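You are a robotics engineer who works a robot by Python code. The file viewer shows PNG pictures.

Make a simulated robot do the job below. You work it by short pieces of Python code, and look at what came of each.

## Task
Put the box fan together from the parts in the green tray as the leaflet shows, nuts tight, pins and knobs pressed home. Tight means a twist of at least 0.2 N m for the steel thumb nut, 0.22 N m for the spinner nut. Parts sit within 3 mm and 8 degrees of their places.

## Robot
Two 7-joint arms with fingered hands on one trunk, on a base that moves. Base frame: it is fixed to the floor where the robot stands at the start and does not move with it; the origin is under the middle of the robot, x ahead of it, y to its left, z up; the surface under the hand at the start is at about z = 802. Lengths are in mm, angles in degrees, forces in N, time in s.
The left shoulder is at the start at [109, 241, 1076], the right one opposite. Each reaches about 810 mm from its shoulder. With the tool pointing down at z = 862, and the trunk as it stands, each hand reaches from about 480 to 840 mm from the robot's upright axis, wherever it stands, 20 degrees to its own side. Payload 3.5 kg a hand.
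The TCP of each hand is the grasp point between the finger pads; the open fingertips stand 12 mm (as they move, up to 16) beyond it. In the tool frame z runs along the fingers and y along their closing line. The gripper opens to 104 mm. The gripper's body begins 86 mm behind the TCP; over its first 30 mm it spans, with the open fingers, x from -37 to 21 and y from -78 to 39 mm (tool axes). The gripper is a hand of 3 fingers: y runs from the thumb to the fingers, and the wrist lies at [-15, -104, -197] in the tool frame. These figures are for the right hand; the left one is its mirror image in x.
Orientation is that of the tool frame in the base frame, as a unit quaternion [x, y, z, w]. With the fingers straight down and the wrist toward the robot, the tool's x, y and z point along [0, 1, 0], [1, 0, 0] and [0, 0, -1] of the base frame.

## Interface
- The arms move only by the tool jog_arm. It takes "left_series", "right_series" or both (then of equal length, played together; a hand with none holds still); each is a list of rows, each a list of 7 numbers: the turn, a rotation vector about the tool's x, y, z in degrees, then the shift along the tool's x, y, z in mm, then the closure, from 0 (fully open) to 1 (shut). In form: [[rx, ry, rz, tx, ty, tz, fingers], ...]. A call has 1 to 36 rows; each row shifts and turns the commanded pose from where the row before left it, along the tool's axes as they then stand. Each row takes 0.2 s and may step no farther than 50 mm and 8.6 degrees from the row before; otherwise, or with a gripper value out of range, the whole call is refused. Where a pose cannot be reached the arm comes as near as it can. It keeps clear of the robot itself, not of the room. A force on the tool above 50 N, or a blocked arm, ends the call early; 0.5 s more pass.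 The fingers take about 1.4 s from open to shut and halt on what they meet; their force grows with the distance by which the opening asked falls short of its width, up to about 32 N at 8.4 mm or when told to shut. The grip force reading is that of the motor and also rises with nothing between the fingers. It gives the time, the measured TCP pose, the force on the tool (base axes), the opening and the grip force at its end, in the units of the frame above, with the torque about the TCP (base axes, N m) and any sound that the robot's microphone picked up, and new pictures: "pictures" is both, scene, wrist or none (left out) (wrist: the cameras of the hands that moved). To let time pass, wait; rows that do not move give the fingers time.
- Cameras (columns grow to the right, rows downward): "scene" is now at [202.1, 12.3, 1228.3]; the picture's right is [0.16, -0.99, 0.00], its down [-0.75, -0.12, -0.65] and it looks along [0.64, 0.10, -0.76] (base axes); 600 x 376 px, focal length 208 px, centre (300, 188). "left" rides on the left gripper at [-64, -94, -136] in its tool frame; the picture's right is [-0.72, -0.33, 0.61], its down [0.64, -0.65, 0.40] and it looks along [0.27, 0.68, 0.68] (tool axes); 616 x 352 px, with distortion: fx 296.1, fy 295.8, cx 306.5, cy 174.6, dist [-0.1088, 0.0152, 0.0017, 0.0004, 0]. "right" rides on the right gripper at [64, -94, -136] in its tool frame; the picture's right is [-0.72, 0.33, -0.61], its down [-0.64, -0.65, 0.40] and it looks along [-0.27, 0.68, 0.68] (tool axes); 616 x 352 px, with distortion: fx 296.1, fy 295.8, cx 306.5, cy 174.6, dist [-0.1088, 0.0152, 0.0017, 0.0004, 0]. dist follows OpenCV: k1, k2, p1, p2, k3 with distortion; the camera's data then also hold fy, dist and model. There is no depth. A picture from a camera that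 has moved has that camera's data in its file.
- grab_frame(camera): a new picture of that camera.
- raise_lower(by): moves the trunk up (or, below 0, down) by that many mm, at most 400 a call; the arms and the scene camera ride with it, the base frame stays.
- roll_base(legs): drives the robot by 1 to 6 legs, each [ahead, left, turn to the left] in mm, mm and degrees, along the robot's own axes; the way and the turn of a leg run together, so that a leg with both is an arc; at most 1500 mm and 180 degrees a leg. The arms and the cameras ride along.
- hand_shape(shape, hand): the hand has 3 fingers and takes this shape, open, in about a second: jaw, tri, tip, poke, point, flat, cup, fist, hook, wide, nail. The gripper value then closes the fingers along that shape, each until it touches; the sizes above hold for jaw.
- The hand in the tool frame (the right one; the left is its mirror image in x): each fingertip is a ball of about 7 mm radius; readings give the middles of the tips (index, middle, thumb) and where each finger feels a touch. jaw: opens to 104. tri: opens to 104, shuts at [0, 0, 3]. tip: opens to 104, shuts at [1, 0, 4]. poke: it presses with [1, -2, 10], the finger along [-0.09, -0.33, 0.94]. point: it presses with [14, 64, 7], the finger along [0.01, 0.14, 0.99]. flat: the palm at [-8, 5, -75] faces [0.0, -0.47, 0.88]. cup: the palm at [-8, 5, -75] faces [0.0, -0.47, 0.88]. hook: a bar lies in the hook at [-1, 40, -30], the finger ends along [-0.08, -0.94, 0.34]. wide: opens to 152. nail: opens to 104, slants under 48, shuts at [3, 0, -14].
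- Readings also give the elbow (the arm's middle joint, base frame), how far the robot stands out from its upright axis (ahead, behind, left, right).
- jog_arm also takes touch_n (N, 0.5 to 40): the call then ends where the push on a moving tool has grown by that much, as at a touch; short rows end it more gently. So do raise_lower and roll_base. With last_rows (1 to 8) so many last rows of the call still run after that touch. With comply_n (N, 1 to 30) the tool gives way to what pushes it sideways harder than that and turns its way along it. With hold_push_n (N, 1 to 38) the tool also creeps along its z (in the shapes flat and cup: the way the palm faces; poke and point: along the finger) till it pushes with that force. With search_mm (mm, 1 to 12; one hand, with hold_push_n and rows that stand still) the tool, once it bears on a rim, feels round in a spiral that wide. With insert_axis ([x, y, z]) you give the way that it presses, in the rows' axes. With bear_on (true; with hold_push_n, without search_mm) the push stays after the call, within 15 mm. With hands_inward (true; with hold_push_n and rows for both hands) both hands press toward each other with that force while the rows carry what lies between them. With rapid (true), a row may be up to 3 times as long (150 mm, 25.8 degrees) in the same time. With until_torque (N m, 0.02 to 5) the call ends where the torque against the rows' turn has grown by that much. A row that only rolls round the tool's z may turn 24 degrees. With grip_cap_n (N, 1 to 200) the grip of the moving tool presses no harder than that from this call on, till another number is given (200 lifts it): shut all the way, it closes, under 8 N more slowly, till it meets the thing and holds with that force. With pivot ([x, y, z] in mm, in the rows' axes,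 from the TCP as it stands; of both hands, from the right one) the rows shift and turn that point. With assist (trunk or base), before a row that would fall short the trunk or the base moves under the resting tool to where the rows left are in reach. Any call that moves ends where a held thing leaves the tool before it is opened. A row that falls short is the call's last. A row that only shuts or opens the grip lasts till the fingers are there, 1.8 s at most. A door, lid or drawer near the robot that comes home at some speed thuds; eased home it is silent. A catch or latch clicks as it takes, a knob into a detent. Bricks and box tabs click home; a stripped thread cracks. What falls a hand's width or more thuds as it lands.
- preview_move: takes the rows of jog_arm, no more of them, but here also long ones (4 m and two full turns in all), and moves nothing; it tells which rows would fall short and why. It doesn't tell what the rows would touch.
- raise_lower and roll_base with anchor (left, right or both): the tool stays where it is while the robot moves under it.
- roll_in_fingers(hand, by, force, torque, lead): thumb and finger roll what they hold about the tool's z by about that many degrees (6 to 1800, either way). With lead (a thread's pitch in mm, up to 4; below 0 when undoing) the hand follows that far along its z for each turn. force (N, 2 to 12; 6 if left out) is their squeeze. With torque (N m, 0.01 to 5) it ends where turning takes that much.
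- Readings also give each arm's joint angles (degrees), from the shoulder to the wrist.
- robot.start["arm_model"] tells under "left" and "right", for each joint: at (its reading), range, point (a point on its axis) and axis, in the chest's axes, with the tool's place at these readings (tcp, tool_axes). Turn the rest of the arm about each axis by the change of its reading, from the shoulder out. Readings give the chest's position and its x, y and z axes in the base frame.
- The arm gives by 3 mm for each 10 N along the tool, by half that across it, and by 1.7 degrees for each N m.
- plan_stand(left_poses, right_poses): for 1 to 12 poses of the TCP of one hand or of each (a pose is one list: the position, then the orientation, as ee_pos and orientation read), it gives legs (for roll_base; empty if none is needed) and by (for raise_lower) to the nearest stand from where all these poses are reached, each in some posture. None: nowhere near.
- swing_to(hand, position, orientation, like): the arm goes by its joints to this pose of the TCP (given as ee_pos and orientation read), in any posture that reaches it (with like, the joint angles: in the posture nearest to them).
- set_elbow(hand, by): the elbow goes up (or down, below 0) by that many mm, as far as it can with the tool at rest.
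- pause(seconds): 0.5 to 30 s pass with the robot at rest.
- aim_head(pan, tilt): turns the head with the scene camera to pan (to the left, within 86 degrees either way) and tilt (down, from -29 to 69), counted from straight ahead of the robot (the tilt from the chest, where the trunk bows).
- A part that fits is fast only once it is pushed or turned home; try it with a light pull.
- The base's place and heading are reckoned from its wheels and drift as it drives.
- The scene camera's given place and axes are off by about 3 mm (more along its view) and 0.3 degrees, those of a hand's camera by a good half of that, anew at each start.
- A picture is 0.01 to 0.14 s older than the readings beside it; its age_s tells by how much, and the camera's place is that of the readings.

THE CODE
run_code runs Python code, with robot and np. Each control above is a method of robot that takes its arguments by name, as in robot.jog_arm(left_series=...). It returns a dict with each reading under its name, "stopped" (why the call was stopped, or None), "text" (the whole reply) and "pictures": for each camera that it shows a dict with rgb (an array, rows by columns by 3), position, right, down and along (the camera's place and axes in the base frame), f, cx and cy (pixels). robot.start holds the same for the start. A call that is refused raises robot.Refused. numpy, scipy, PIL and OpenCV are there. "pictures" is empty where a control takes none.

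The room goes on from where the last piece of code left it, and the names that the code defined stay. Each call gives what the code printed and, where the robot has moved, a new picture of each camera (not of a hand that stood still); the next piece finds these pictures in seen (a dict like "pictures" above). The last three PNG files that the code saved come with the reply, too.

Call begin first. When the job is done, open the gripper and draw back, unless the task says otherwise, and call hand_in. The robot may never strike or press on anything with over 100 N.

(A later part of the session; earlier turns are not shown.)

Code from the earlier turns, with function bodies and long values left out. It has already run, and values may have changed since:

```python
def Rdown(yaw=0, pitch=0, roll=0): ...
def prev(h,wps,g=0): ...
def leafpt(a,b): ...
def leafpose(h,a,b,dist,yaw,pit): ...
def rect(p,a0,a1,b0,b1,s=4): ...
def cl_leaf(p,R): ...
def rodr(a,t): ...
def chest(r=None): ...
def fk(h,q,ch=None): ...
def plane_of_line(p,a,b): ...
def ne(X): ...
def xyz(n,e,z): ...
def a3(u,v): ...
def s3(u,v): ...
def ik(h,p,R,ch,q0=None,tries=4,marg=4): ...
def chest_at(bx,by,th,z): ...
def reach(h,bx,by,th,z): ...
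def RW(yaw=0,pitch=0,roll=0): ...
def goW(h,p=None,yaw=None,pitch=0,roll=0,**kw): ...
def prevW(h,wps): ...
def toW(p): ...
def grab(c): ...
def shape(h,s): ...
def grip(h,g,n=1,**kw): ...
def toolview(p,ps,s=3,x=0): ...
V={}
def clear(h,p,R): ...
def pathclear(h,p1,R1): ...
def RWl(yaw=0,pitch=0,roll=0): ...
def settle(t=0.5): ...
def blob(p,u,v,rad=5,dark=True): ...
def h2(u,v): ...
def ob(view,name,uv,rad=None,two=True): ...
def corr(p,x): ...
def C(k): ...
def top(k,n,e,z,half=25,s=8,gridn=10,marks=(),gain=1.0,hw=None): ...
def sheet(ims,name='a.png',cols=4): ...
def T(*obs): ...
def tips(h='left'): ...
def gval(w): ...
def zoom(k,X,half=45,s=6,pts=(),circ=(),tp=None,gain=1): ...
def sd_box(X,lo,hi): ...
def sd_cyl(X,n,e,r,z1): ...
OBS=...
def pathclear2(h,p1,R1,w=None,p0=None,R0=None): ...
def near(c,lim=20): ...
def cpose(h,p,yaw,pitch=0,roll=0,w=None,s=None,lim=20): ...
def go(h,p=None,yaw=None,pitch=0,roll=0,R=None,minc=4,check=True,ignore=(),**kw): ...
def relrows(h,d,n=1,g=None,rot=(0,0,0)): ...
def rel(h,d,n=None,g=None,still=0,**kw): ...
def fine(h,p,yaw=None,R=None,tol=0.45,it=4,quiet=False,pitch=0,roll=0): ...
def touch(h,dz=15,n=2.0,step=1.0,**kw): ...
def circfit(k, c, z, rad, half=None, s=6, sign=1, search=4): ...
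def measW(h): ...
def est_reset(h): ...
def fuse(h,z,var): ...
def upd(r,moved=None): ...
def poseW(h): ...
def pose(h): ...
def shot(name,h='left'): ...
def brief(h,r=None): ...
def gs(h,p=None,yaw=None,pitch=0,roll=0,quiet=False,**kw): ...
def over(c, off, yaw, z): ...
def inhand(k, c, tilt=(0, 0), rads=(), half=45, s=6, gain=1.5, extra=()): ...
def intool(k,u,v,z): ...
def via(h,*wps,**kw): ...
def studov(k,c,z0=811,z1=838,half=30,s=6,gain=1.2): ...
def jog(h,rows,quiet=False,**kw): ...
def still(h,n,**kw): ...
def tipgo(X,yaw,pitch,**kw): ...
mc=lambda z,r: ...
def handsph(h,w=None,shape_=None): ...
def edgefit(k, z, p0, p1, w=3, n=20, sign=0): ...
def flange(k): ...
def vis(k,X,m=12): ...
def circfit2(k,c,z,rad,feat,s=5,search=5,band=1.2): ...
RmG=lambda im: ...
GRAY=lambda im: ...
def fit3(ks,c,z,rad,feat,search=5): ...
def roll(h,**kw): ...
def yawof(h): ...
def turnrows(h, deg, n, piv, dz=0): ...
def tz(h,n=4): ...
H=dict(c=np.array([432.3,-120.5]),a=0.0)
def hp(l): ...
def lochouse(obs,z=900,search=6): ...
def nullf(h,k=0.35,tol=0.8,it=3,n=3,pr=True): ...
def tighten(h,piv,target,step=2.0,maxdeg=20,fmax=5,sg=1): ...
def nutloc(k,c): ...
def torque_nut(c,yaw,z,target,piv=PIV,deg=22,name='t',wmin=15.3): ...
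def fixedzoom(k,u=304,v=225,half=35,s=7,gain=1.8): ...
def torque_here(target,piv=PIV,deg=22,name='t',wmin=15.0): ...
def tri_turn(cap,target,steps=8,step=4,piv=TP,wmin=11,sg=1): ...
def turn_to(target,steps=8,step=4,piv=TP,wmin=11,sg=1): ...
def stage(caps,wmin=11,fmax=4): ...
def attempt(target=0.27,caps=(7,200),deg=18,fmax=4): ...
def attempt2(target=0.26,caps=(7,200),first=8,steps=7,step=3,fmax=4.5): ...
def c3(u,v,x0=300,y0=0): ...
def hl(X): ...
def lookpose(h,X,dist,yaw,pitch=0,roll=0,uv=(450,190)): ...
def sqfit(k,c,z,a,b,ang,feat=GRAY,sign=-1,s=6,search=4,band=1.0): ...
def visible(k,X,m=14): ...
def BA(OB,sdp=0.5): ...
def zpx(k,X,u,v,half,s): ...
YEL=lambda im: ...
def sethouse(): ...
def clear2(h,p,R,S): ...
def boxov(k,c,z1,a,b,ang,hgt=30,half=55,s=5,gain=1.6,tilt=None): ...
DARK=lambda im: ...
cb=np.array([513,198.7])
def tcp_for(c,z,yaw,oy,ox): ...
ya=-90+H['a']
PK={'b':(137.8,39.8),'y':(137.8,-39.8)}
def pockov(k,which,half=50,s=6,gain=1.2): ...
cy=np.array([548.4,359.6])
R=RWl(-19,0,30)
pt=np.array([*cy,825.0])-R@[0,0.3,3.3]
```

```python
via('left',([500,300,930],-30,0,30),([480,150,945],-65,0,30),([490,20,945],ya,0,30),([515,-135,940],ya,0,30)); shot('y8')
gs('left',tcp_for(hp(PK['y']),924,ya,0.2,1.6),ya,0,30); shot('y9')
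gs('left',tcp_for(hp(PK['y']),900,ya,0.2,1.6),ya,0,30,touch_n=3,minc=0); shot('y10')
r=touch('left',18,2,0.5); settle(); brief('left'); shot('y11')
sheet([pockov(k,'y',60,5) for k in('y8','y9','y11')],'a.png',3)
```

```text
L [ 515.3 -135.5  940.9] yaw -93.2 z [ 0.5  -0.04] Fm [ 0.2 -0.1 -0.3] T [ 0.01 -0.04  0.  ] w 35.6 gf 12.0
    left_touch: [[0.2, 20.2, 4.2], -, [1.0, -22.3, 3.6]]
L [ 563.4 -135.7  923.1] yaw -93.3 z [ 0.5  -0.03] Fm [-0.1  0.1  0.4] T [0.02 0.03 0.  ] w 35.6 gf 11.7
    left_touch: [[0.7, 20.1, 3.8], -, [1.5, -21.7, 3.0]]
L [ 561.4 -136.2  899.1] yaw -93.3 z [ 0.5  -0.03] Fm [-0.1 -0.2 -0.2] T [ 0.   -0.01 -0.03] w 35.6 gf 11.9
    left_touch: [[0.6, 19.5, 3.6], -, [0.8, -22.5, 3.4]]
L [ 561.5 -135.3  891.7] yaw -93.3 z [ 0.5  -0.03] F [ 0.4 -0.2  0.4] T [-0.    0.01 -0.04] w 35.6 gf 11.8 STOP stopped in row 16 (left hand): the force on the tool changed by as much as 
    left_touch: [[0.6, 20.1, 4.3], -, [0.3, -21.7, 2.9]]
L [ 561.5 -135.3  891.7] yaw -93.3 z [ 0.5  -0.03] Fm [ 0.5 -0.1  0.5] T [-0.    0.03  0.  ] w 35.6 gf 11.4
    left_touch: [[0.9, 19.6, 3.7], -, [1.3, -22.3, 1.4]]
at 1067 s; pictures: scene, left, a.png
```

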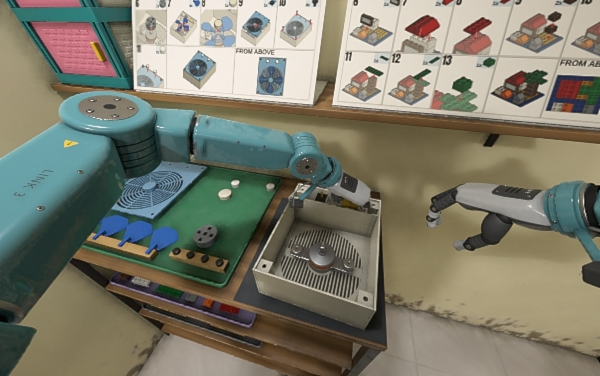

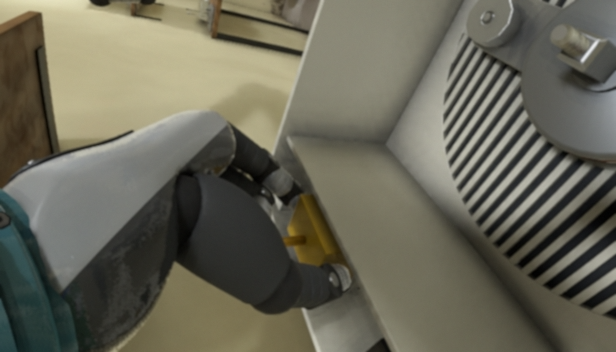

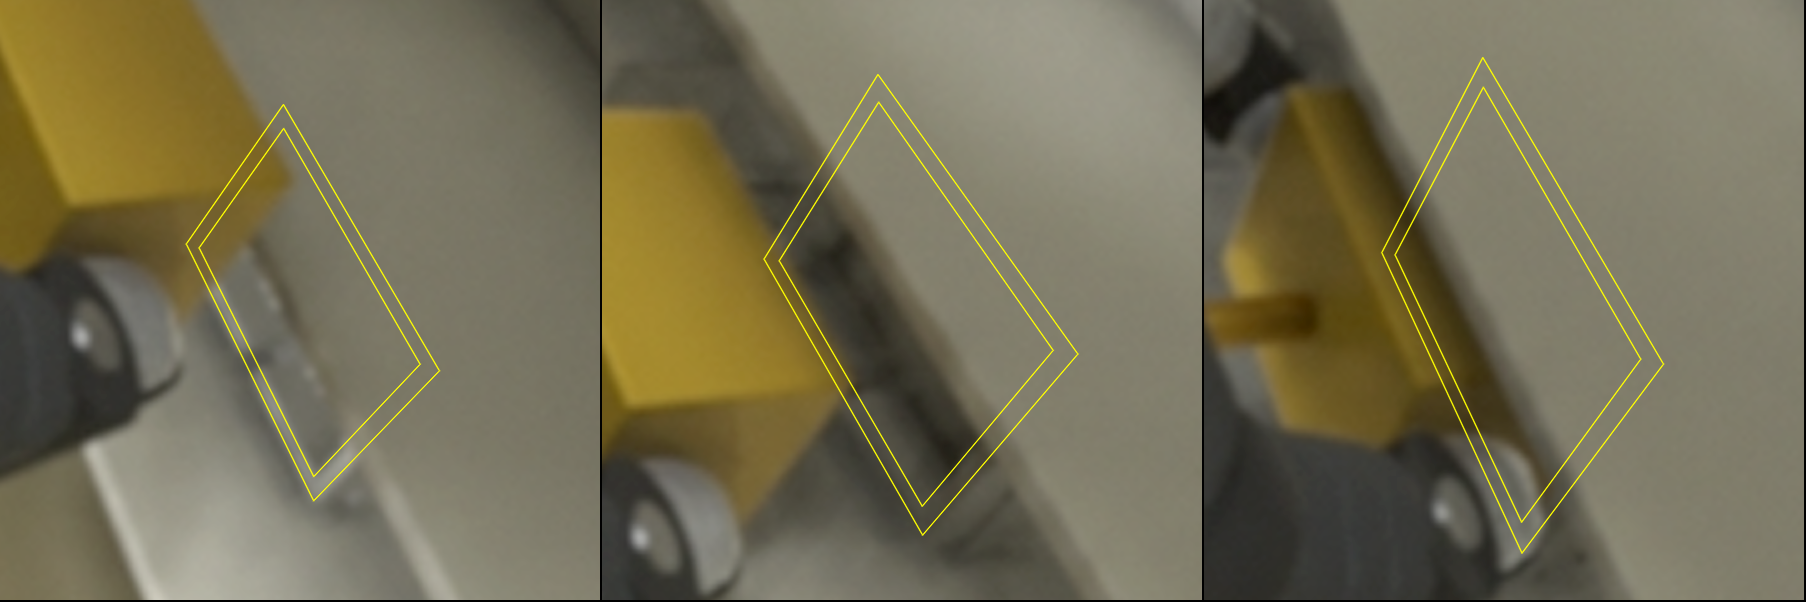

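```python
def downaxis(h): return [float(x) for x in poseW(h)[1].T@[0,0,-1]]
r=still('left',10,hold_push_n=3,search_mm=2.5,insert_axis=downaxis('left')); settle(); brief('left'); shot('y12')
sheet([boxov(k,hp(PK['y']),z,32,42,H['a'],gain=1.3) for k,z in(('y11',899.5),('y12',893.5))],'a.png',3)
```

```text
L [ 562.3 -135.3  885.3] yaw -93.0 z [ 0.5  -0.03] Fm [ 0.5 -0.3  0.8] T [-0.01 -0.    0.04] w 35.5 gf 11.7 STOP stopped in row 10 (left hand): it sank and bears again, or is held from two
    left_touch: [[1.1, 19.7, 4.3], -, [0.5, -21.6, 3.6]] | the left tool went since the first touch: [2.0, -0.5, -8.1]
L [ 562.3 -135.3  885.3] yaw -93.1 z [ 0.5  -0.03] Fm [0.3 0.3 1.8] T [-0.01 -0.02  0.05] w 35.2 gf 12.1
    left_touch: [[1.1, 20.0, 4.0], -, [0.8, -21.3, 3.4]]
at 1072 s; pictures: scene, left, a.png
```

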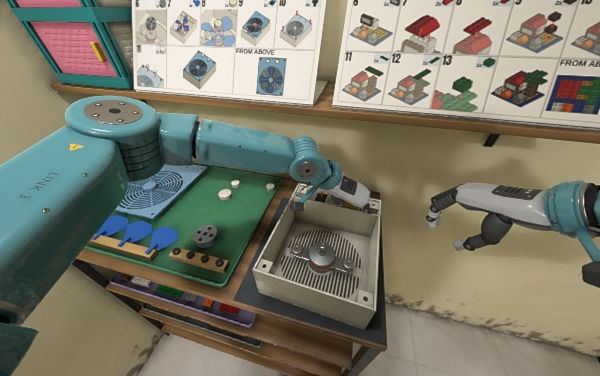

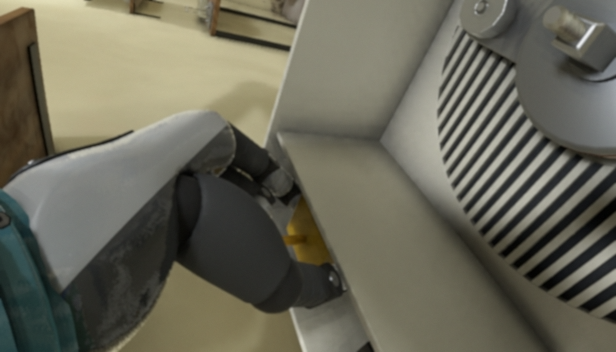

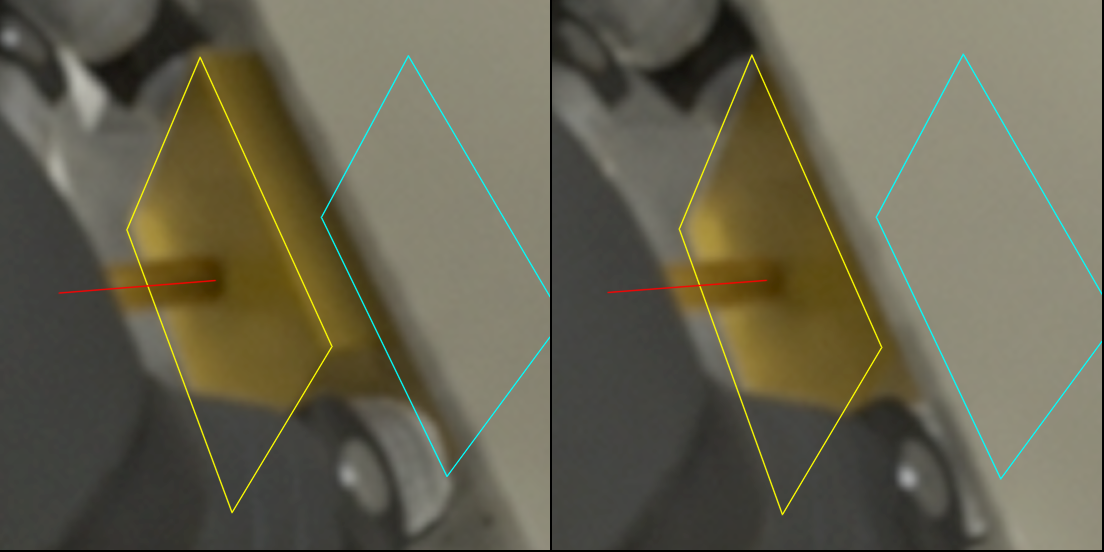

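```python
import inspect
r=jog('left',[[0,0,0,0,0,0,gval(w)] for w in (40,44,46,46)])
print(r['text'][:1500])
```

```text
L [ 562.4 -135.5  884.6] yaw -93.0 z [ 0.5  -0.02] Fm [ 0.2 -0.   0.3] T [-0.    0.01  0.04] w 46.6 gf 0.0
time_s: 1073.5
left_ee_pos: [535.6, -218.4, 884.9]
left_orientation: [0.961, -0.098, 0.259, 0.025]
left_contact_force: [0.1, -0.4, 0.5]
left_mean force: [0.19, -0.07, 0.34]
left_wrist_torque: [0.0, 0.01, 0.04]
left_grip_width: 46.6
left_grip_force: 0.0
left_shape: tip
left_fingertips: [[-0.7, 30.4, 4.3], [9.1, -3.8, -48.1], [0.6, -31.3, 3.1]]
left_joint angles: [109.5, 22.5, -110.9, 88.8, 90.2, -26.3, -34.1]
left_elbow: [367.3, 145.9, 1144.8]
right_ee_pos: [388.4, -363.0, 980.9]
right_orientation: [0.45, 0.889, 0.078, 0.04]
right_contact_force: [-0.4, 0.6, -0.4]
right_mean force: [-0.08, 0.35, 0.09]
right_wrist_torque: [0.02, -0.03, 0.03]
right_grip_width: 32.8
right_grip_force: 0.0
right_shape: jaw
right_fingertips: [[5.6, 24.2, 4.1], [-11.3, 23.7, 3.8], [0.0, -25.9, 3.3]]
right_joint angles: [74.0, 60.6, -47.9, 128.2, 75.7, -66.8, 17.9]
right_elbow: [113.2, -647.4, 1051.2]
left joints allow a turn about the tool's z of: [140.0, 0.0]
trunk travel left (down, up): [-214.0, 540.0]
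robot x, y, heading: [-58.8, -125.9, -8.6]
stands out: [622.0, 240.0, 403.0, 566.0]
chest position: [11.9, -134.4, 1119.7]
chest axes: [[0.9672, -0.1474, -0.2069], [0.1507, 0.9886, 0.0], [0.2045, -0.0312, 0.9784]]
head pan, tilt: [15.1, 40.0]
at 1074 s; pictures: scene, left
```

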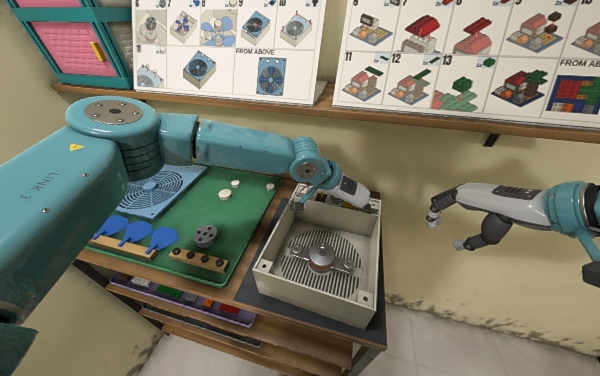

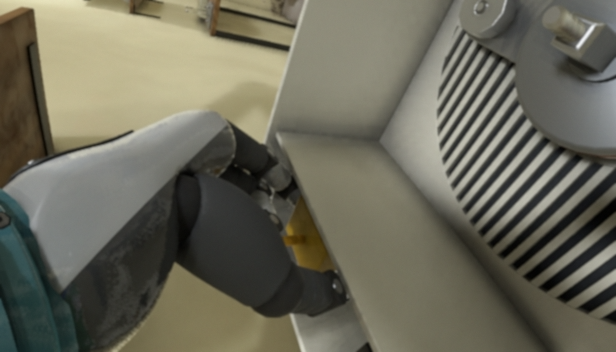

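```python
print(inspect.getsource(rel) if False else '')
r=rel('left',[0,0,20],touch_n=4); print(r['stopped'])
if not r['stopped']:
    r=rel('left',[0,0,18],touch_n=4); print(r['stopped'])
    print(poseW('left'))
print(list(OBS.keys()))
for k,v in OBS.items(): print(k,v)
```

```text
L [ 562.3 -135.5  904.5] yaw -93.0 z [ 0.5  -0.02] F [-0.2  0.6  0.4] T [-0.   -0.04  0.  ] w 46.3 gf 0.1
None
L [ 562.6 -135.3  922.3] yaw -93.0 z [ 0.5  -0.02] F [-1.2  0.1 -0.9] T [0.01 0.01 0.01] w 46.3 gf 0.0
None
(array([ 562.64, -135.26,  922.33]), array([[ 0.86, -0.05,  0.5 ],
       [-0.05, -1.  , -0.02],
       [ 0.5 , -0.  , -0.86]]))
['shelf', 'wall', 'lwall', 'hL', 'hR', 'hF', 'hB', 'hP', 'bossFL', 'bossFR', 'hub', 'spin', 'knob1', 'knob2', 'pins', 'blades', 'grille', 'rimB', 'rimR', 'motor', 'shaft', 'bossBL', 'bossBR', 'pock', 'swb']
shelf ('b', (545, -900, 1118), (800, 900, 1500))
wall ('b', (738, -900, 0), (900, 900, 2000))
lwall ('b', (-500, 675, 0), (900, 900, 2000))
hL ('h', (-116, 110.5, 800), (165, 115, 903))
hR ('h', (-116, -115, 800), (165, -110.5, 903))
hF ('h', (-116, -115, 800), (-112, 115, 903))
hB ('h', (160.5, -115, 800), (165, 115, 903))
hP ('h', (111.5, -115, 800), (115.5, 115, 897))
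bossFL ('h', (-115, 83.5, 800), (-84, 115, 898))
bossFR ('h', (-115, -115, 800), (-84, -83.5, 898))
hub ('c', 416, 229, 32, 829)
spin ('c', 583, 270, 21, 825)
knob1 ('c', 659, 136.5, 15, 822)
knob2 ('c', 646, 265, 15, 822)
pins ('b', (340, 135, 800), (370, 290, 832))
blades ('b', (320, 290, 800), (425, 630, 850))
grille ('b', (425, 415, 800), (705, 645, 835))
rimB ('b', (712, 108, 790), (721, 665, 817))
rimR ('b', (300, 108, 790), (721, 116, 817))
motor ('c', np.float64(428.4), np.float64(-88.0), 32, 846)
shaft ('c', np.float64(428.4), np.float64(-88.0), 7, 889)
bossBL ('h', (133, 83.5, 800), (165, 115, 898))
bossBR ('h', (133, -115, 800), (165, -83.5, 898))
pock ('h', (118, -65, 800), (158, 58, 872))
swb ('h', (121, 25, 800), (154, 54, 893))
at 1076 s; pictures: scene, left
```

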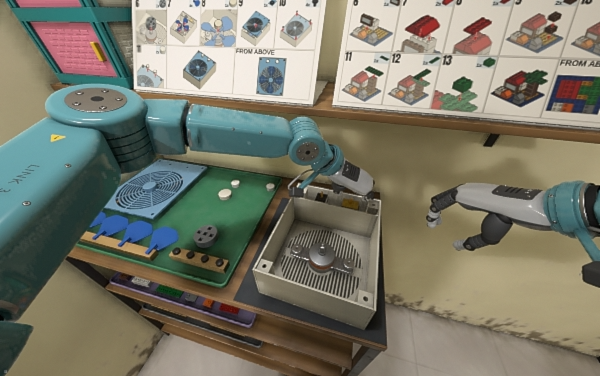

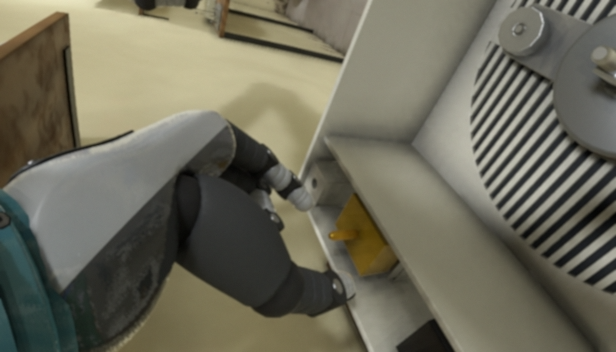

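```python
OBS['swy']=('h',(121,-61,800),(154,-19,893))
via('left',([515,-135,938],ya,0,30),([490,20,940],-50,0,10),([520,20,945],0,-8))
settle()
shot('sw2','left')
```

```text
L [521.5  18.4 945. ] yaw 0.4 z [-0.14  0.  ] Fm [-0.3  0.3  0.2] T [ 0.   -0.02  0.02] w 46.3 gf 0.0
at 1082 s; pictures: scene, left
```

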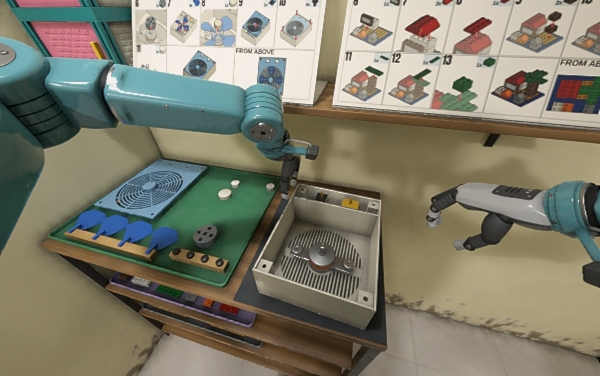

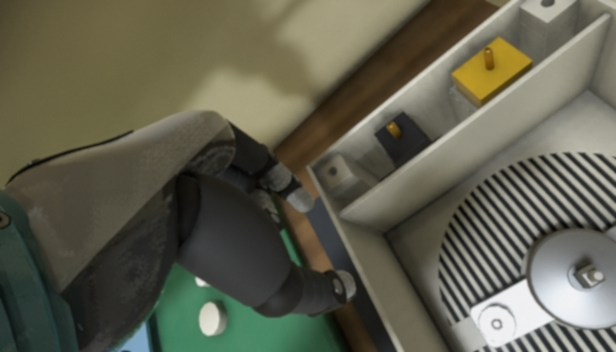

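```python
cy=hp([137.8,-39.8,893]); cb=hp([137.8,39.8,893])
print(cy,cb)
try:
    im1=boxov('sw2',cy[:2],893,16,20,H['a'],hgt=21)
    im2=boxov('sw2',cb[:2],893,16,14,H['a'],hgt=21)
    sheet([im1,im2],'a.png',2)
except Exception as e:
    import traceback; traceback.print_exc()
print([k for k in V.keys()])
import os; print(os.listdir('.'))
```

```text
Traceback (most recent call last):
  File "code127", line 1, in <module>
    cy=hp([137.8,-39.8,893]); cb=hp([137.8,39.8,893])
  File "code71", line 4, in hp
    def hp(l): a=np.radians(H['a']); return H['c']+np.array([[np.cos(a),-np.sin(a)],[np.sin(a),np.cos(a)]])@np.array(l,float)
                                                   ~~~~~~~~~~~~~~~~~~~~~~~~~~~~~~~~~~~~~~~~~~~~~~~~~~~~~~~~^~~~~~~~~~~~~~~~~~
ValueError: matmul: Input operand 1 has a mismatch in its core dimension 0, with gufunc signature (n?,k),(k,m?)->(n?,m?) (size 3 is different from 2)
at 1082 s; pictures: none, as the robot has not moved
```

```python
cy=hp([137.8,-39.8]); cb=hp([137.8,39.8])
print(cy,cb)
try:
    im1=boxov('sw2',cy,893,16,20,H['a'],hgt=21)
    im2=boxov('sw2',cb,893,16,14,H['a'],hgt=21)
    sheet([im1,im2],'a.png',2)
except Exception as e:
    import traceback; traceback.print_exc()
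print([k for k in V.keys()])
import os; print(os.listdir('.'))
```

```text
[ 563.68 -135.67] [568.26 -56.2 ]
['s0', 'l0', 'r0', 'l1', 'l2', 'l3', 'l4', 'l5', 'l6', 'l7', 'l8', 'l9', 'l10', 'l11', 'l12', 'l13', 'l14', 'tmp', 'l15', 's1', 'l16', 'l17', 'l18', 'l19', 'l20', 'l21', 'l22', 'l23', 'l24', 'l25', 'l26', 'l27', 'l28', 'l29', 'l30', 'l31', 'l32', 'l33', 's2', 'l34', 'l35', 'l36', 'l37', 'l38', 'l39', 'l40', 'l41', 'l42', 'l43', 'l44', 'l45', 'l46', 'l47', 'l48', 'l49', 'l50', 'l51', 'l52', 'l53', 'l54', 'l55', 'l56', 'l57', 'l58', 'l59', 'l60', 'l61', 'l62', 'l63', 'l64', 'l65', 'l66', 'l67', 'l68', 'l69', 'l70', 'l71', 'l72', 'l73', 'l74', 'l75', 'l76', 'l77', 'l78', 'l79', 'l80', 'l81', 'l82', 'l83', 'l84', 'l85', 'l86', 'l87', 'l88', 'l89', 'l90', 'l91', 'l92', 'l93', 'l94', 'l95', 'l96', 'l97', 'l98', 'l99', 'l100', 'l101', 'l102', 'l103', 'l104', 'l105', 'l106', 'l107', 'tLa', 'tLb', 'l108', 'l109', 'l110', 'l111', 'l112', 'r1', 'r2', 'r3', 'r4', 'l113', 'l114', 'tRa', 'tRb', 'l115', 'l116', 'l117', 'l118', 'l119', 'l120', 'l121', 'l122', 'l123', 'l124', 'l125', 'l126', 'l127', 'l128', 'l129', 'l130', 'l131', 'l132', 'l133', 'l134', 'l135', 'l136', 'l137', 'l138', 'l139', 'l140', 'l141', 'l142', 'l143', 'l144', 'l145', 'l146', 'c0', 'c3', 'c4', 'c5', 'c7', 'y1', 'y2', 'g1', 'b1', 'b2', 'b3', 'b4', 'b5', 'b6', 'b7', 'b8', 'b9', 'b10', 'b11', 'b12', 'y4', 'y5', 'y6', 'y7', 'y8', 'y9', 'y10', 'y11', 'y12', 'sw2']
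['now.json', '.link', '.new', 'a.png', '.mark', 'c.png', '.shown', 'printed.txt', 'pics', 'b.png']
at 1082 s; pictures: a.png
```

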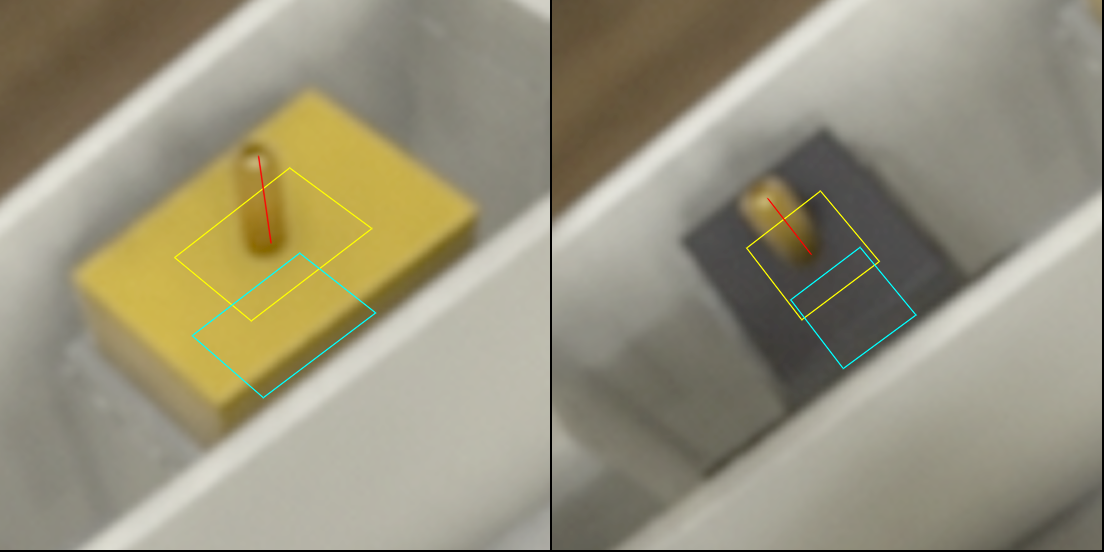

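```python
from PIL import Image
ks=['l0','l1','l2','l3','l4','l5','l6','l7','l8','r0','s0','s1']
print(type(V['l1']), V['l1'].keys())
ims=[Image.fromarray(V[k]['rgb']).resize((462,264)) for k in ks]
sheet(ims,'a.png',4)
```

```text
<class 'dict'> dict_keys(['position', 'right', 'down', 'along', 'f', 'cx', 'cy', 'fy', 'dist', 'model', 'age_s', 'rgb', 'tcp', 'hand'])
Traceback (most recent call last):
  File "code129", line 5, in <module>
    sheet(ims,'a.png',4)
    ~~~~~^^^^^^^^^^^^^^^
  File "code22", line 25, in sheet
    h=max(i.shape[0] for i in ims);w=max(i.shape[1] for i in ims); ims=[np.pad(i,((0,h-i.shape[0]+2),(0,w-i.shape[1]+2),(0,0))) for i in ims]
  File "code22", line 25, in <genexpr>
    h=max(i.shape[0] for i in ims);w=max(i.shape[1] for i in ims); ims=[np.pad(i,((0,h-i.shape[0]+2),(0,w-i.shape[1]+2),(0,0))) for i in ims]
          ^^^^^^^
AttributeError: 'Image' object has no attribute 'shape'. Did you mean: 'save'?
at 1082 s; pictures: none, as the robot has not moved
```

```python
sheet([np.array(i) for i in ims],'a.png',4)
```

```text
at 1082 s; pictures: a.png
```

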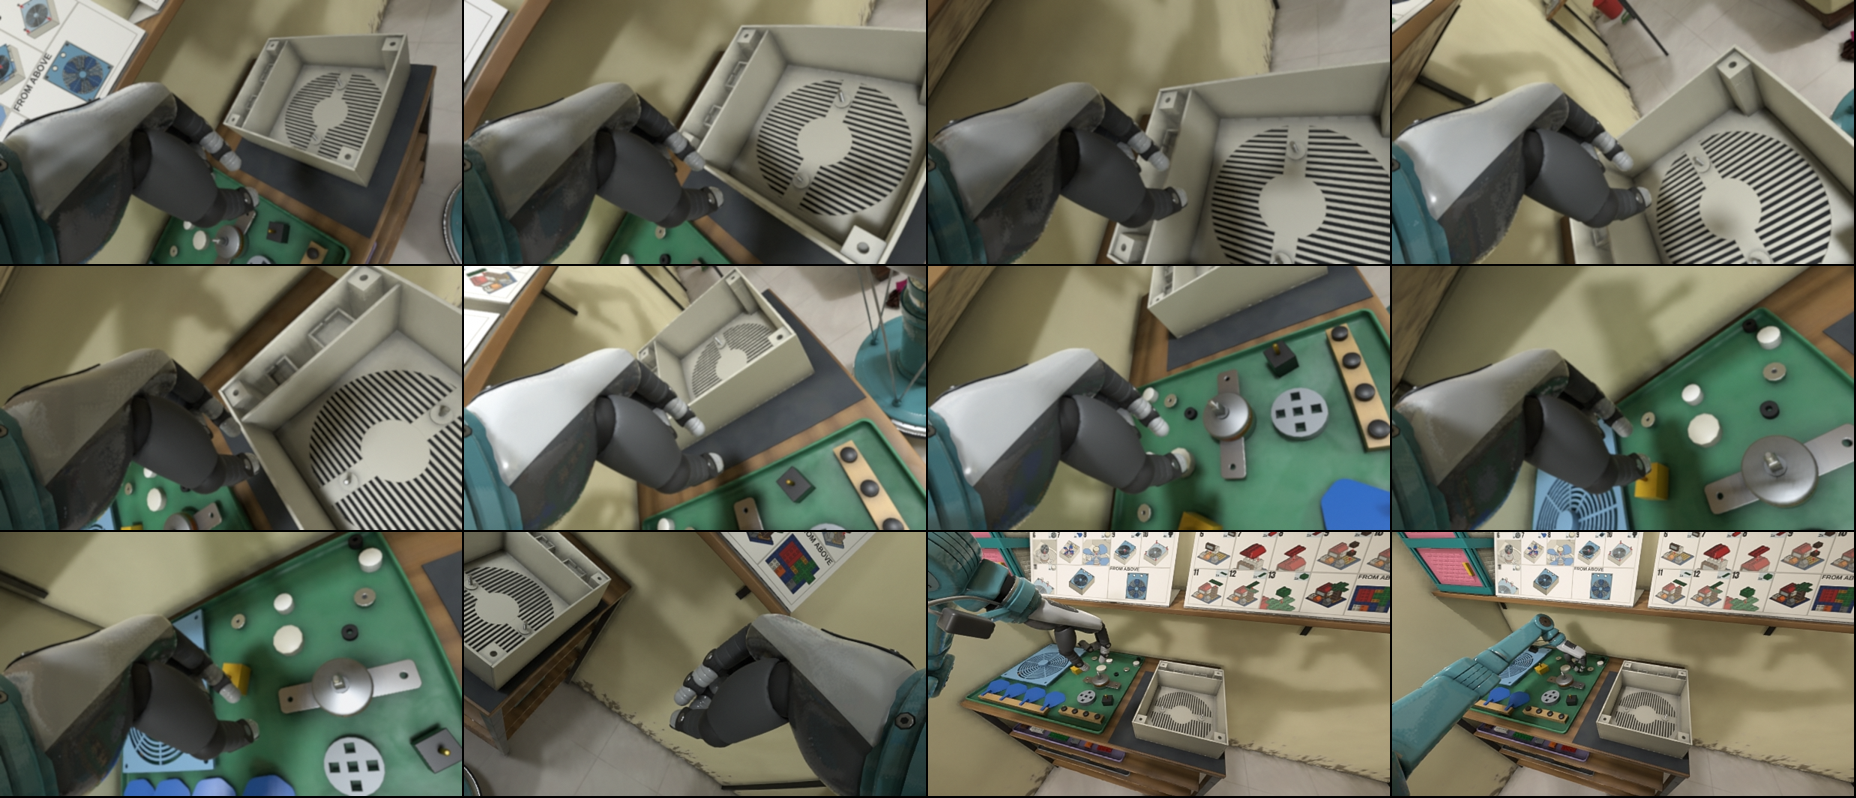

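```python
fs=sorted(os.listdir('pics')); print(len(fs), fs[:40])
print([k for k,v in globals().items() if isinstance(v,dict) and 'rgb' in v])
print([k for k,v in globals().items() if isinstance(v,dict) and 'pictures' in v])
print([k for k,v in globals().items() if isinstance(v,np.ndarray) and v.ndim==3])
```

```text
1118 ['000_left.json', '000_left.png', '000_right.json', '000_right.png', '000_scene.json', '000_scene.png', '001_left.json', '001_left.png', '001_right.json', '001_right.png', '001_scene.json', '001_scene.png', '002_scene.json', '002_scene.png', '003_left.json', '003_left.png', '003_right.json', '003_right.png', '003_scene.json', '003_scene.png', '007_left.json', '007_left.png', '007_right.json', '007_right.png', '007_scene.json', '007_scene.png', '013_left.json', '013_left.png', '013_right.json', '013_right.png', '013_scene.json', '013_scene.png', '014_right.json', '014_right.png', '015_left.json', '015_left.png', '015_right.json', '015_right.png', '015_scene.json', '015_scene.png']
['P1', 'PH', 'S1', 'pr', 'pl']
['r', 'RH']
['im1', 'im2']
at 1082 s; pictures: none, as the robot has not moved
```

```python
ps=[f for f in fs if f.endswith('.png')][:28]
print(ps)
import cv2
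ims=[]
for f in ps:
    im=np.array(Image.open('pics/'+f).convert('RGB').resize((380,220)))
    cv2.putText(im,f[:-4],(5,20),0,0.6,(255,0,0),2); ims.append(im)
sheet(ims,'a.png',5)
```

```text
['000_left.png', '000_right.png', '000_scene.png', '001_left.png', '001_right.png', '001_scene.png', '002_scene.png', '003_left.png', '003_right.png', '003_scene.png', '007_left.png', '007_right.png', '007_scene.png', '013_left.png', '013_right.png', '013_scene.png', '014_right.png', '015_left.png', '015_right.png', '015_scene.png', '016_right.png', '018_left.png', '018_right.png', '018_scene.png', '020_left.png', '020_right.png', '020_scene.png', '022_right.png']
at 1082 s; pictures: a.png
```

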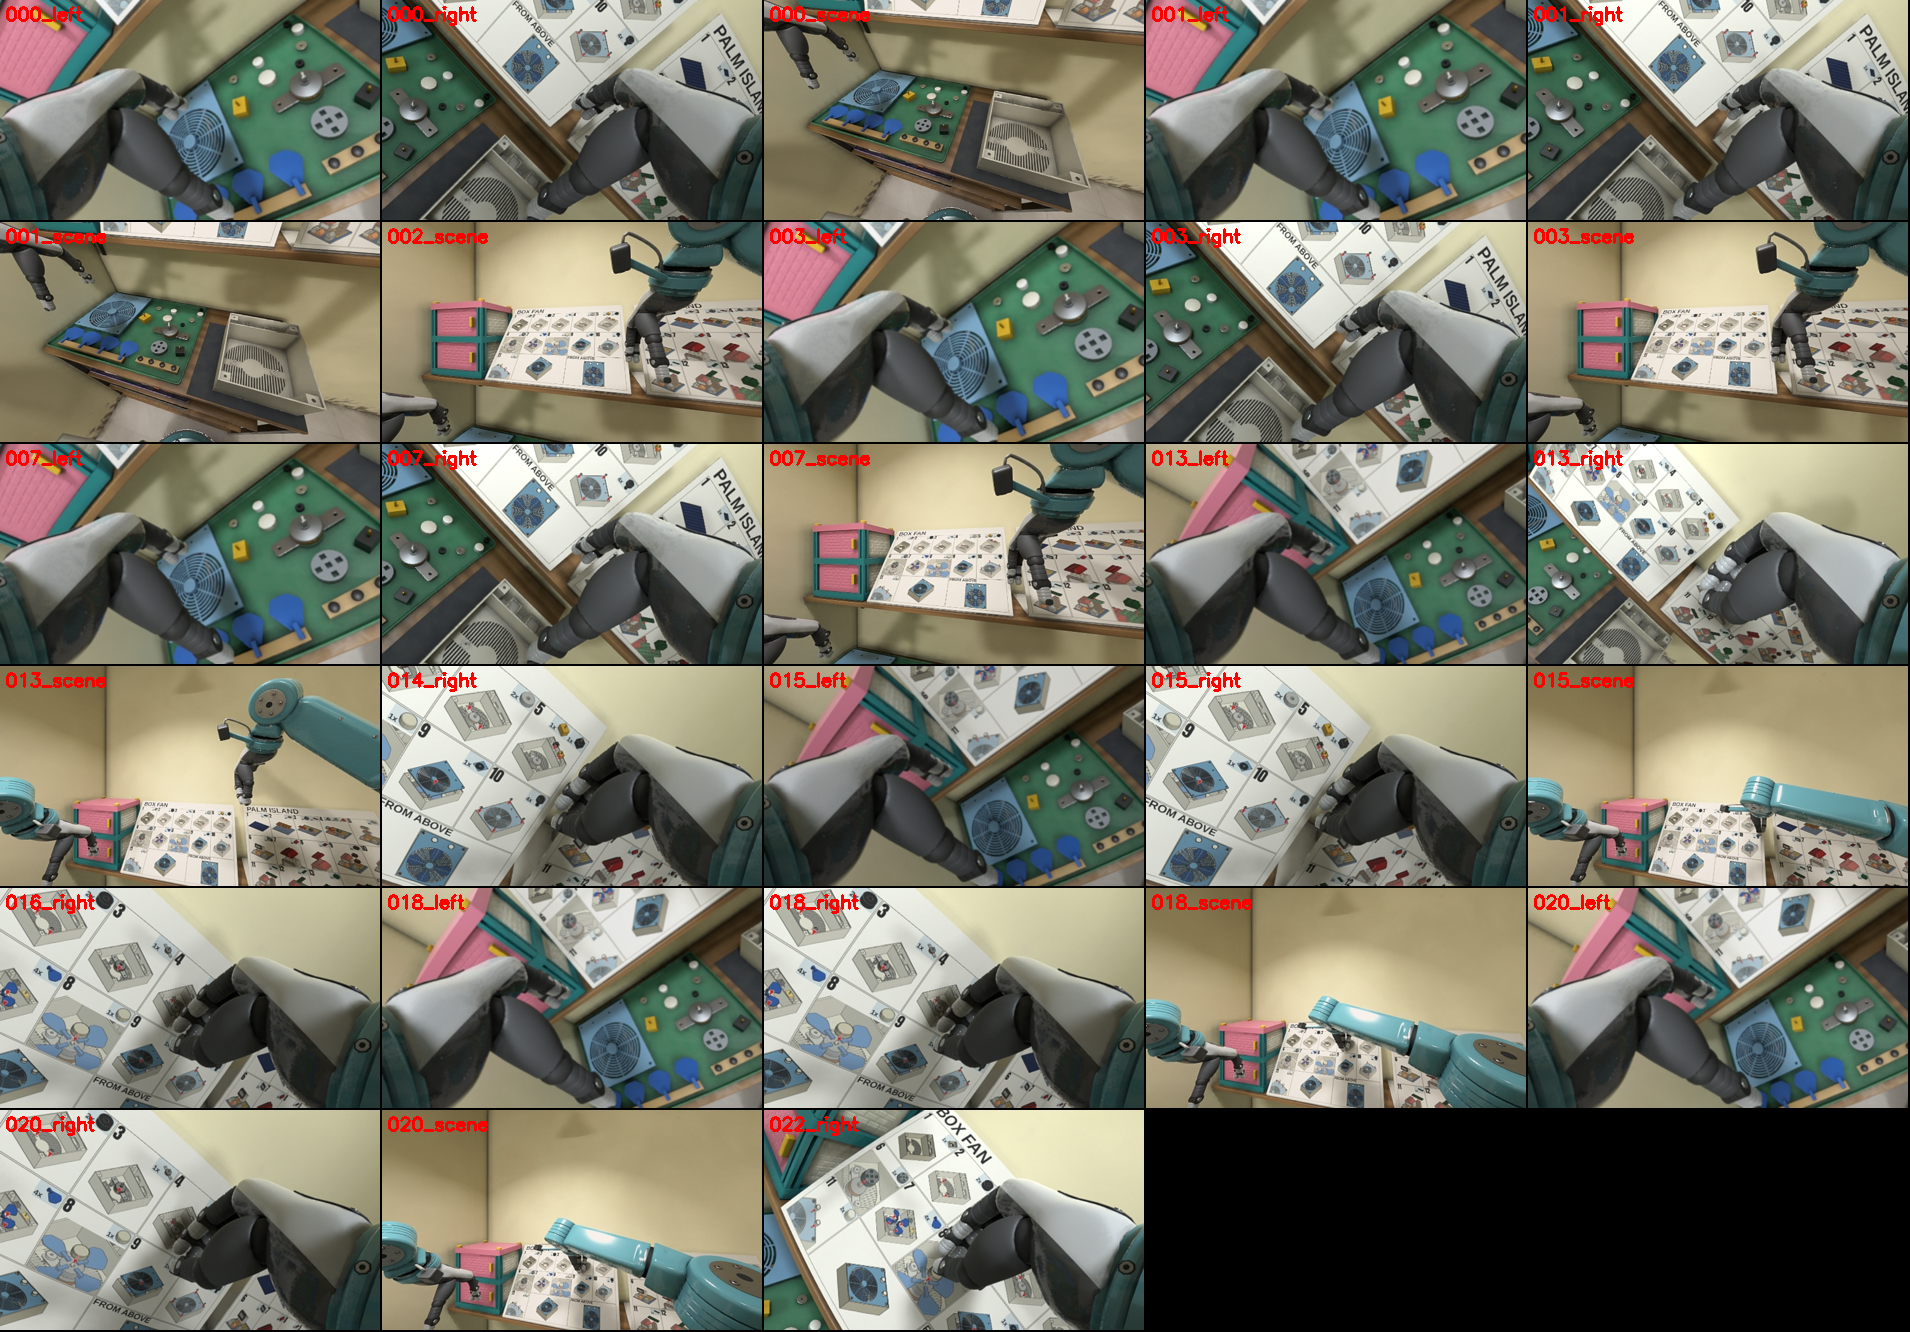

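```python
def big(f,box,s,rot=0):
    im=Image.open('pics/'+f).convert('RGB').crop(box); im=im.resize((im.width*s,im.height*s),Image.BICUBIC).rotate(rot,Image.BICUBIC); return np.array(im)
ps2=[f for f in fs if f.endswith('right.png')][:20]; print(ps2)
sheet([big('022_right.png',(0,30,300,260),3,35),big('016_right.png',(0,100,300,330),3,35)],'a.png',2)
ims=[]
for f in ps2[11:19]:
    im=np.array(Image.open('pics/'+f).convert('RGB').resize((462,264)))
    cv2.putText(im,f[:-4],(5,20),0,0.6,(255,0,0),2); ims.append(im)
sheet(ims,'b.png',4)
```

```text
['000_right.png', '001_right.png', '003_right.png', '007_right.png', '013_right.png', '014_right.png', '015_right.png', '016_right.png', '018_right.png', '020_right.png', '022_right.png', '023_right.png', '028_right.png', '031_right.png', '034_right.png', '059_right.png', '067_right.png', '068_right.png', '081_right.png', '099_right.png']
at 1082 s; pictures: a.png, b.png
```

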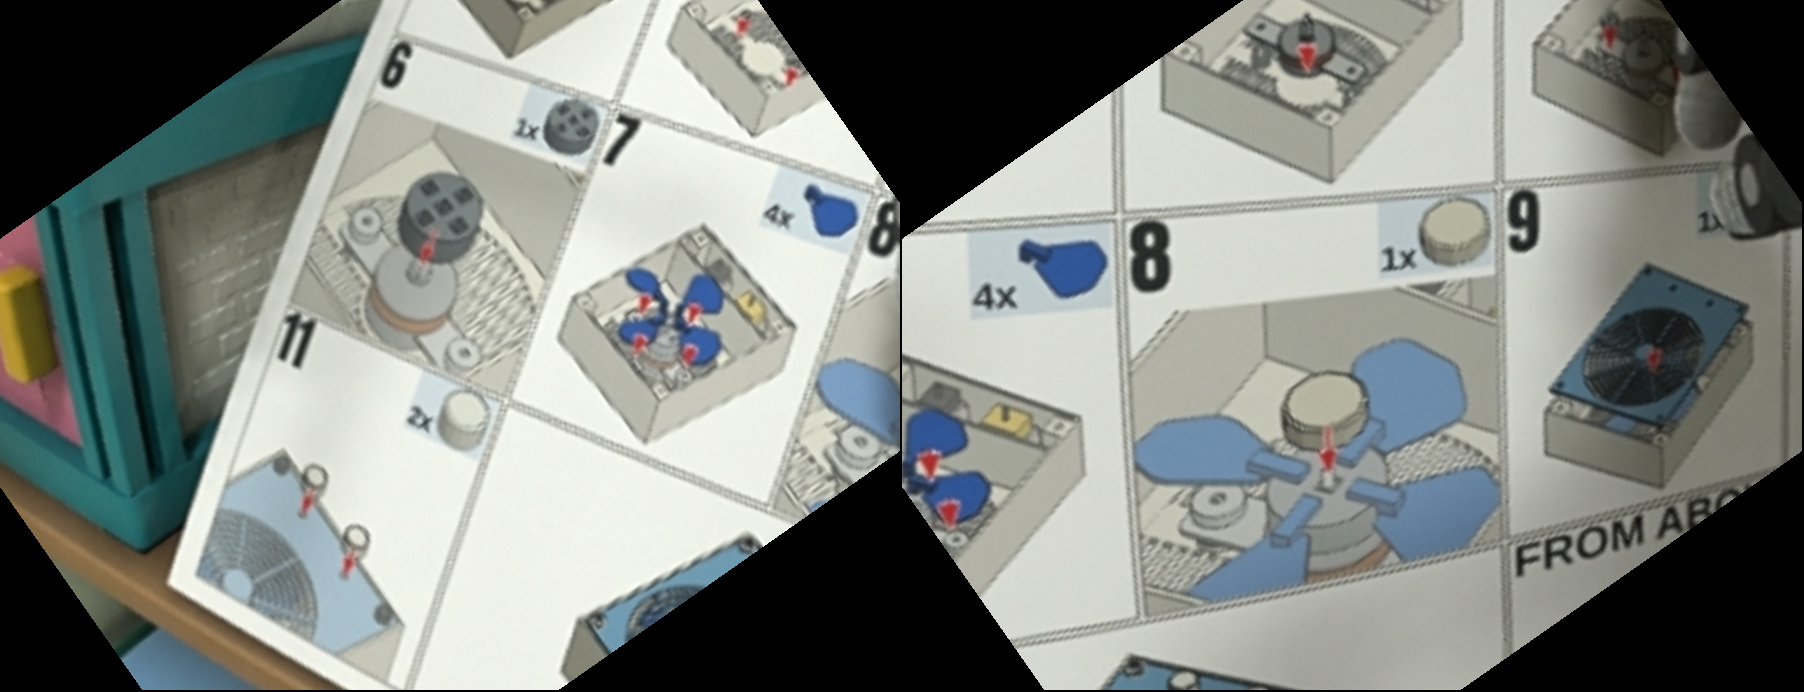

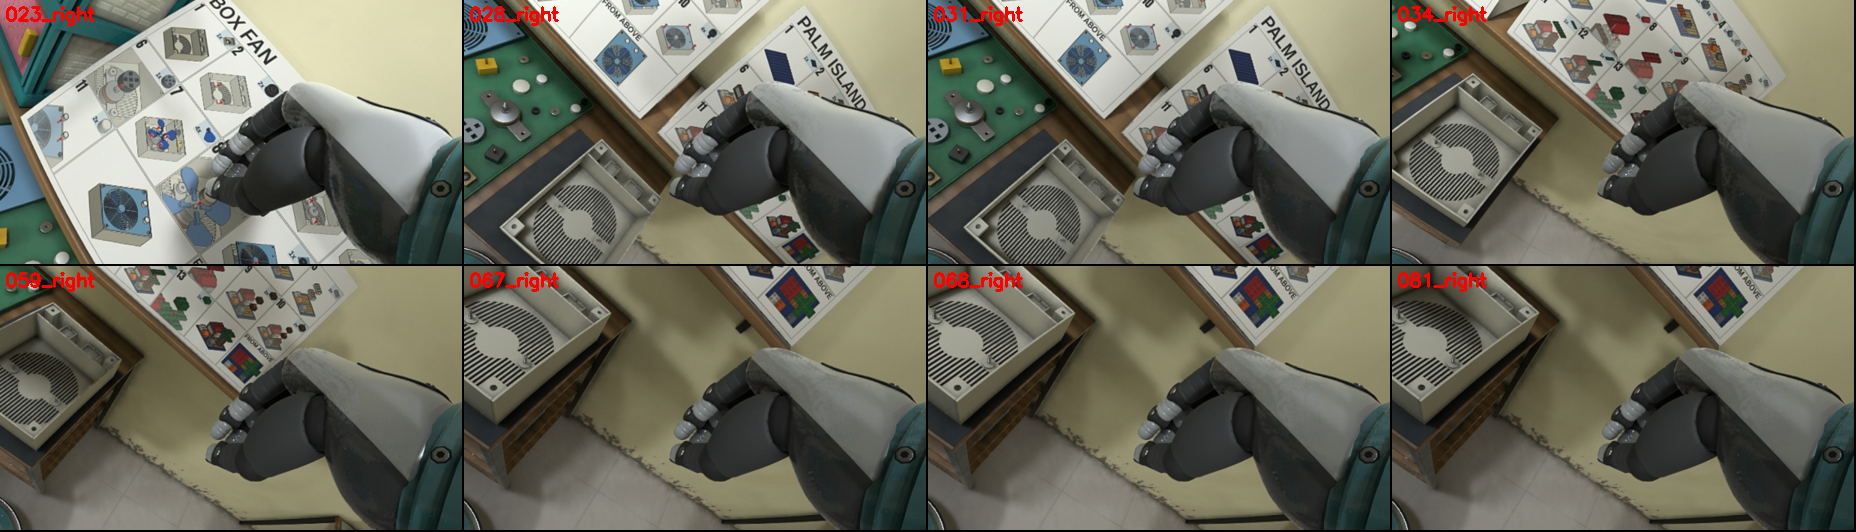

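```python
X=np.r_[H['c'],870]
for yaw in (-30,0,20):
    p=lookpose('left',X,190,yaw); print(yaw,p)
p=lookpose('left',X,200,0)
gs('left',p,0)
shot('h1','left')
sheet([top('h1',X[0],X[1],870,half=25,s=10),zoom('h1',X,half=40,s=6)],'a.png',2)
```

```text
-30 [473.59 -30.51 904.27]
0 [438.79 -15.62 904.27]
20 [413.4  -16.43 904.27]
L [434.5 -13.8 913. ] yaw -0.4 z [0. 0.] Fm [-0.1 -0.2 -0.2] T [ 0.03 -0.02 -0.01] w 46.3 gf 0.0
at 1084 s; pictures: scene, left, a.png
```

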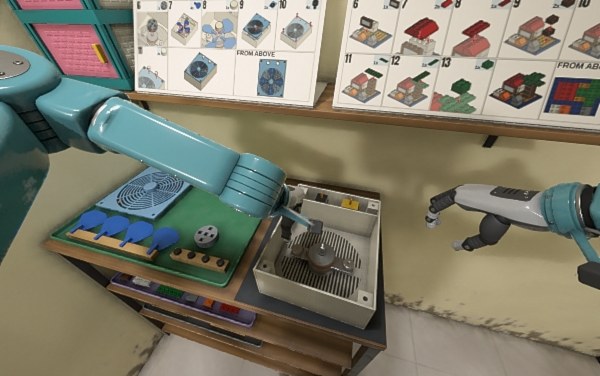

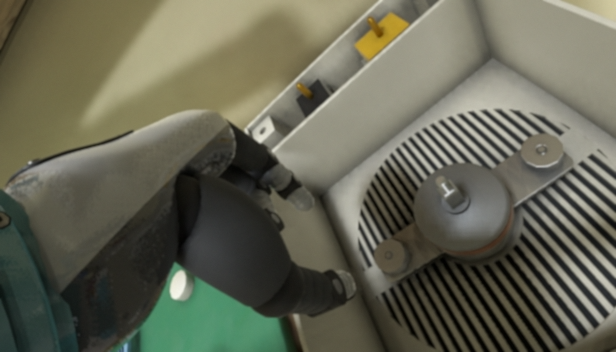

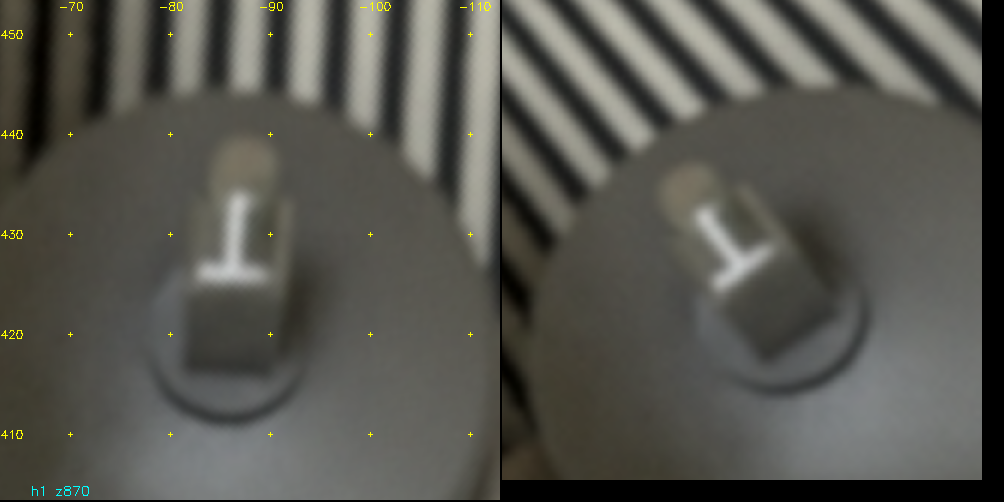

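```python
gs('left',[470,-20,935],-30)
p=lookpose('left',X,215,-50); print(p)
gs('left',p,-50); shot('h2','left')
XH=np.array([416,228.6,826.4])
via('left',([470,60,945],-30,0,0),([450,250,920],-30,0,0))
p=lookpose('left',XH,195,-30); print(p)
gs('left',p,-30); shot('h3','left')
p=lookpose('left',XH,195,20); print(p)
gs('left',p,20); shot('h4','left')
sheet([top('h2',X[0],X[1],870,half=25,s=10),top('h3',416,228.6,826.4,half=42,s=7),top('h4',416,228.6,826.4,half=42,s=7)],'a.png',3)
```

```text
L [470.1 -20.4 936.3] yaw -30.0 z [ 0. -0.] Fm [-0.2 -0.1  0.2] T [ 0.01  0.   -0.01] w 46.3 gf 0.1
[484.25 -40.28 926.67]
L [486.  -41.1 926.7] yaw -49.6 z [-0.  0.] Fm [ 0.1  0.1 -0.2] T [ 0.02  0.01 -0.03] w 46.3 gf 0.0
L [450.4 248.9 920.6] yaw -30.4 z [-0.  0.] Fm [0.1 0.1 0.3] T [ 0.   -0.02  0.01] w 46.3 gf 0.0
[459.38 287.38 865.15]
L [459.  287.9 865.4] yaw -29.3 z [0.   0.01] Fm [ 0.4  0.1 -0.1] T [0.02 0.   0.01] w 46.3 gf 0.2
[398.86 299.62 865.15]
Traceback (most recent call last):
  File "code135", line 9, in <module>
    gs('left',p,20); shot('h4','left')
    ~~^^^^^^^^^^^^^
  File "code32", line 44, in gs
    go(h,p,yaw,pitch,roll,quiet=True,**kw); r=settle()
    ~~^^^^^^^^^^^^^^^^^^^^^^^^^^^^^^^^^^^^
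  File "code24", line 39, in go
    if min(c.values())<minc: raise RuntimeError('clearance %s'%near(c))
                             ^^^^^^^^^^^^^^^^^^^^^^^^^^^^^^^^^^^^^^^^^^
RuntimeError: clearance {'blades': 3.9}
at 1092 s; pictures: scene, left
```

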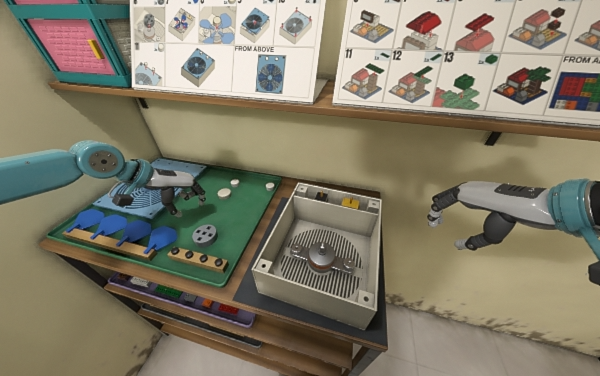

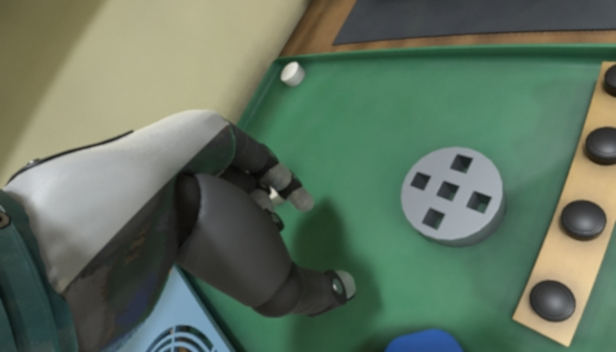

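```python
p=lookpose('left',XH,215,15); print(p)
gs('left',p,15); shot('h4','left')
sheet([top('h2',X[0],X[1],870,half=25,s=10),top('h3',416,228.6,826.4,half=42,s=7),top('h4',416,228.6,826.4,half=42,s=7)],'a.png',3)
```

```text
[396.36 299.39 883.07]
L [396.8 299.7 884.3] yaw 14.7 z [0. 0.] Fm [ 0.1  0.1 -0.2] T [0.02 0.01 0.01] w 46.3 gf 0.0
at 1095 s; pictures: scene, left, a.png
```

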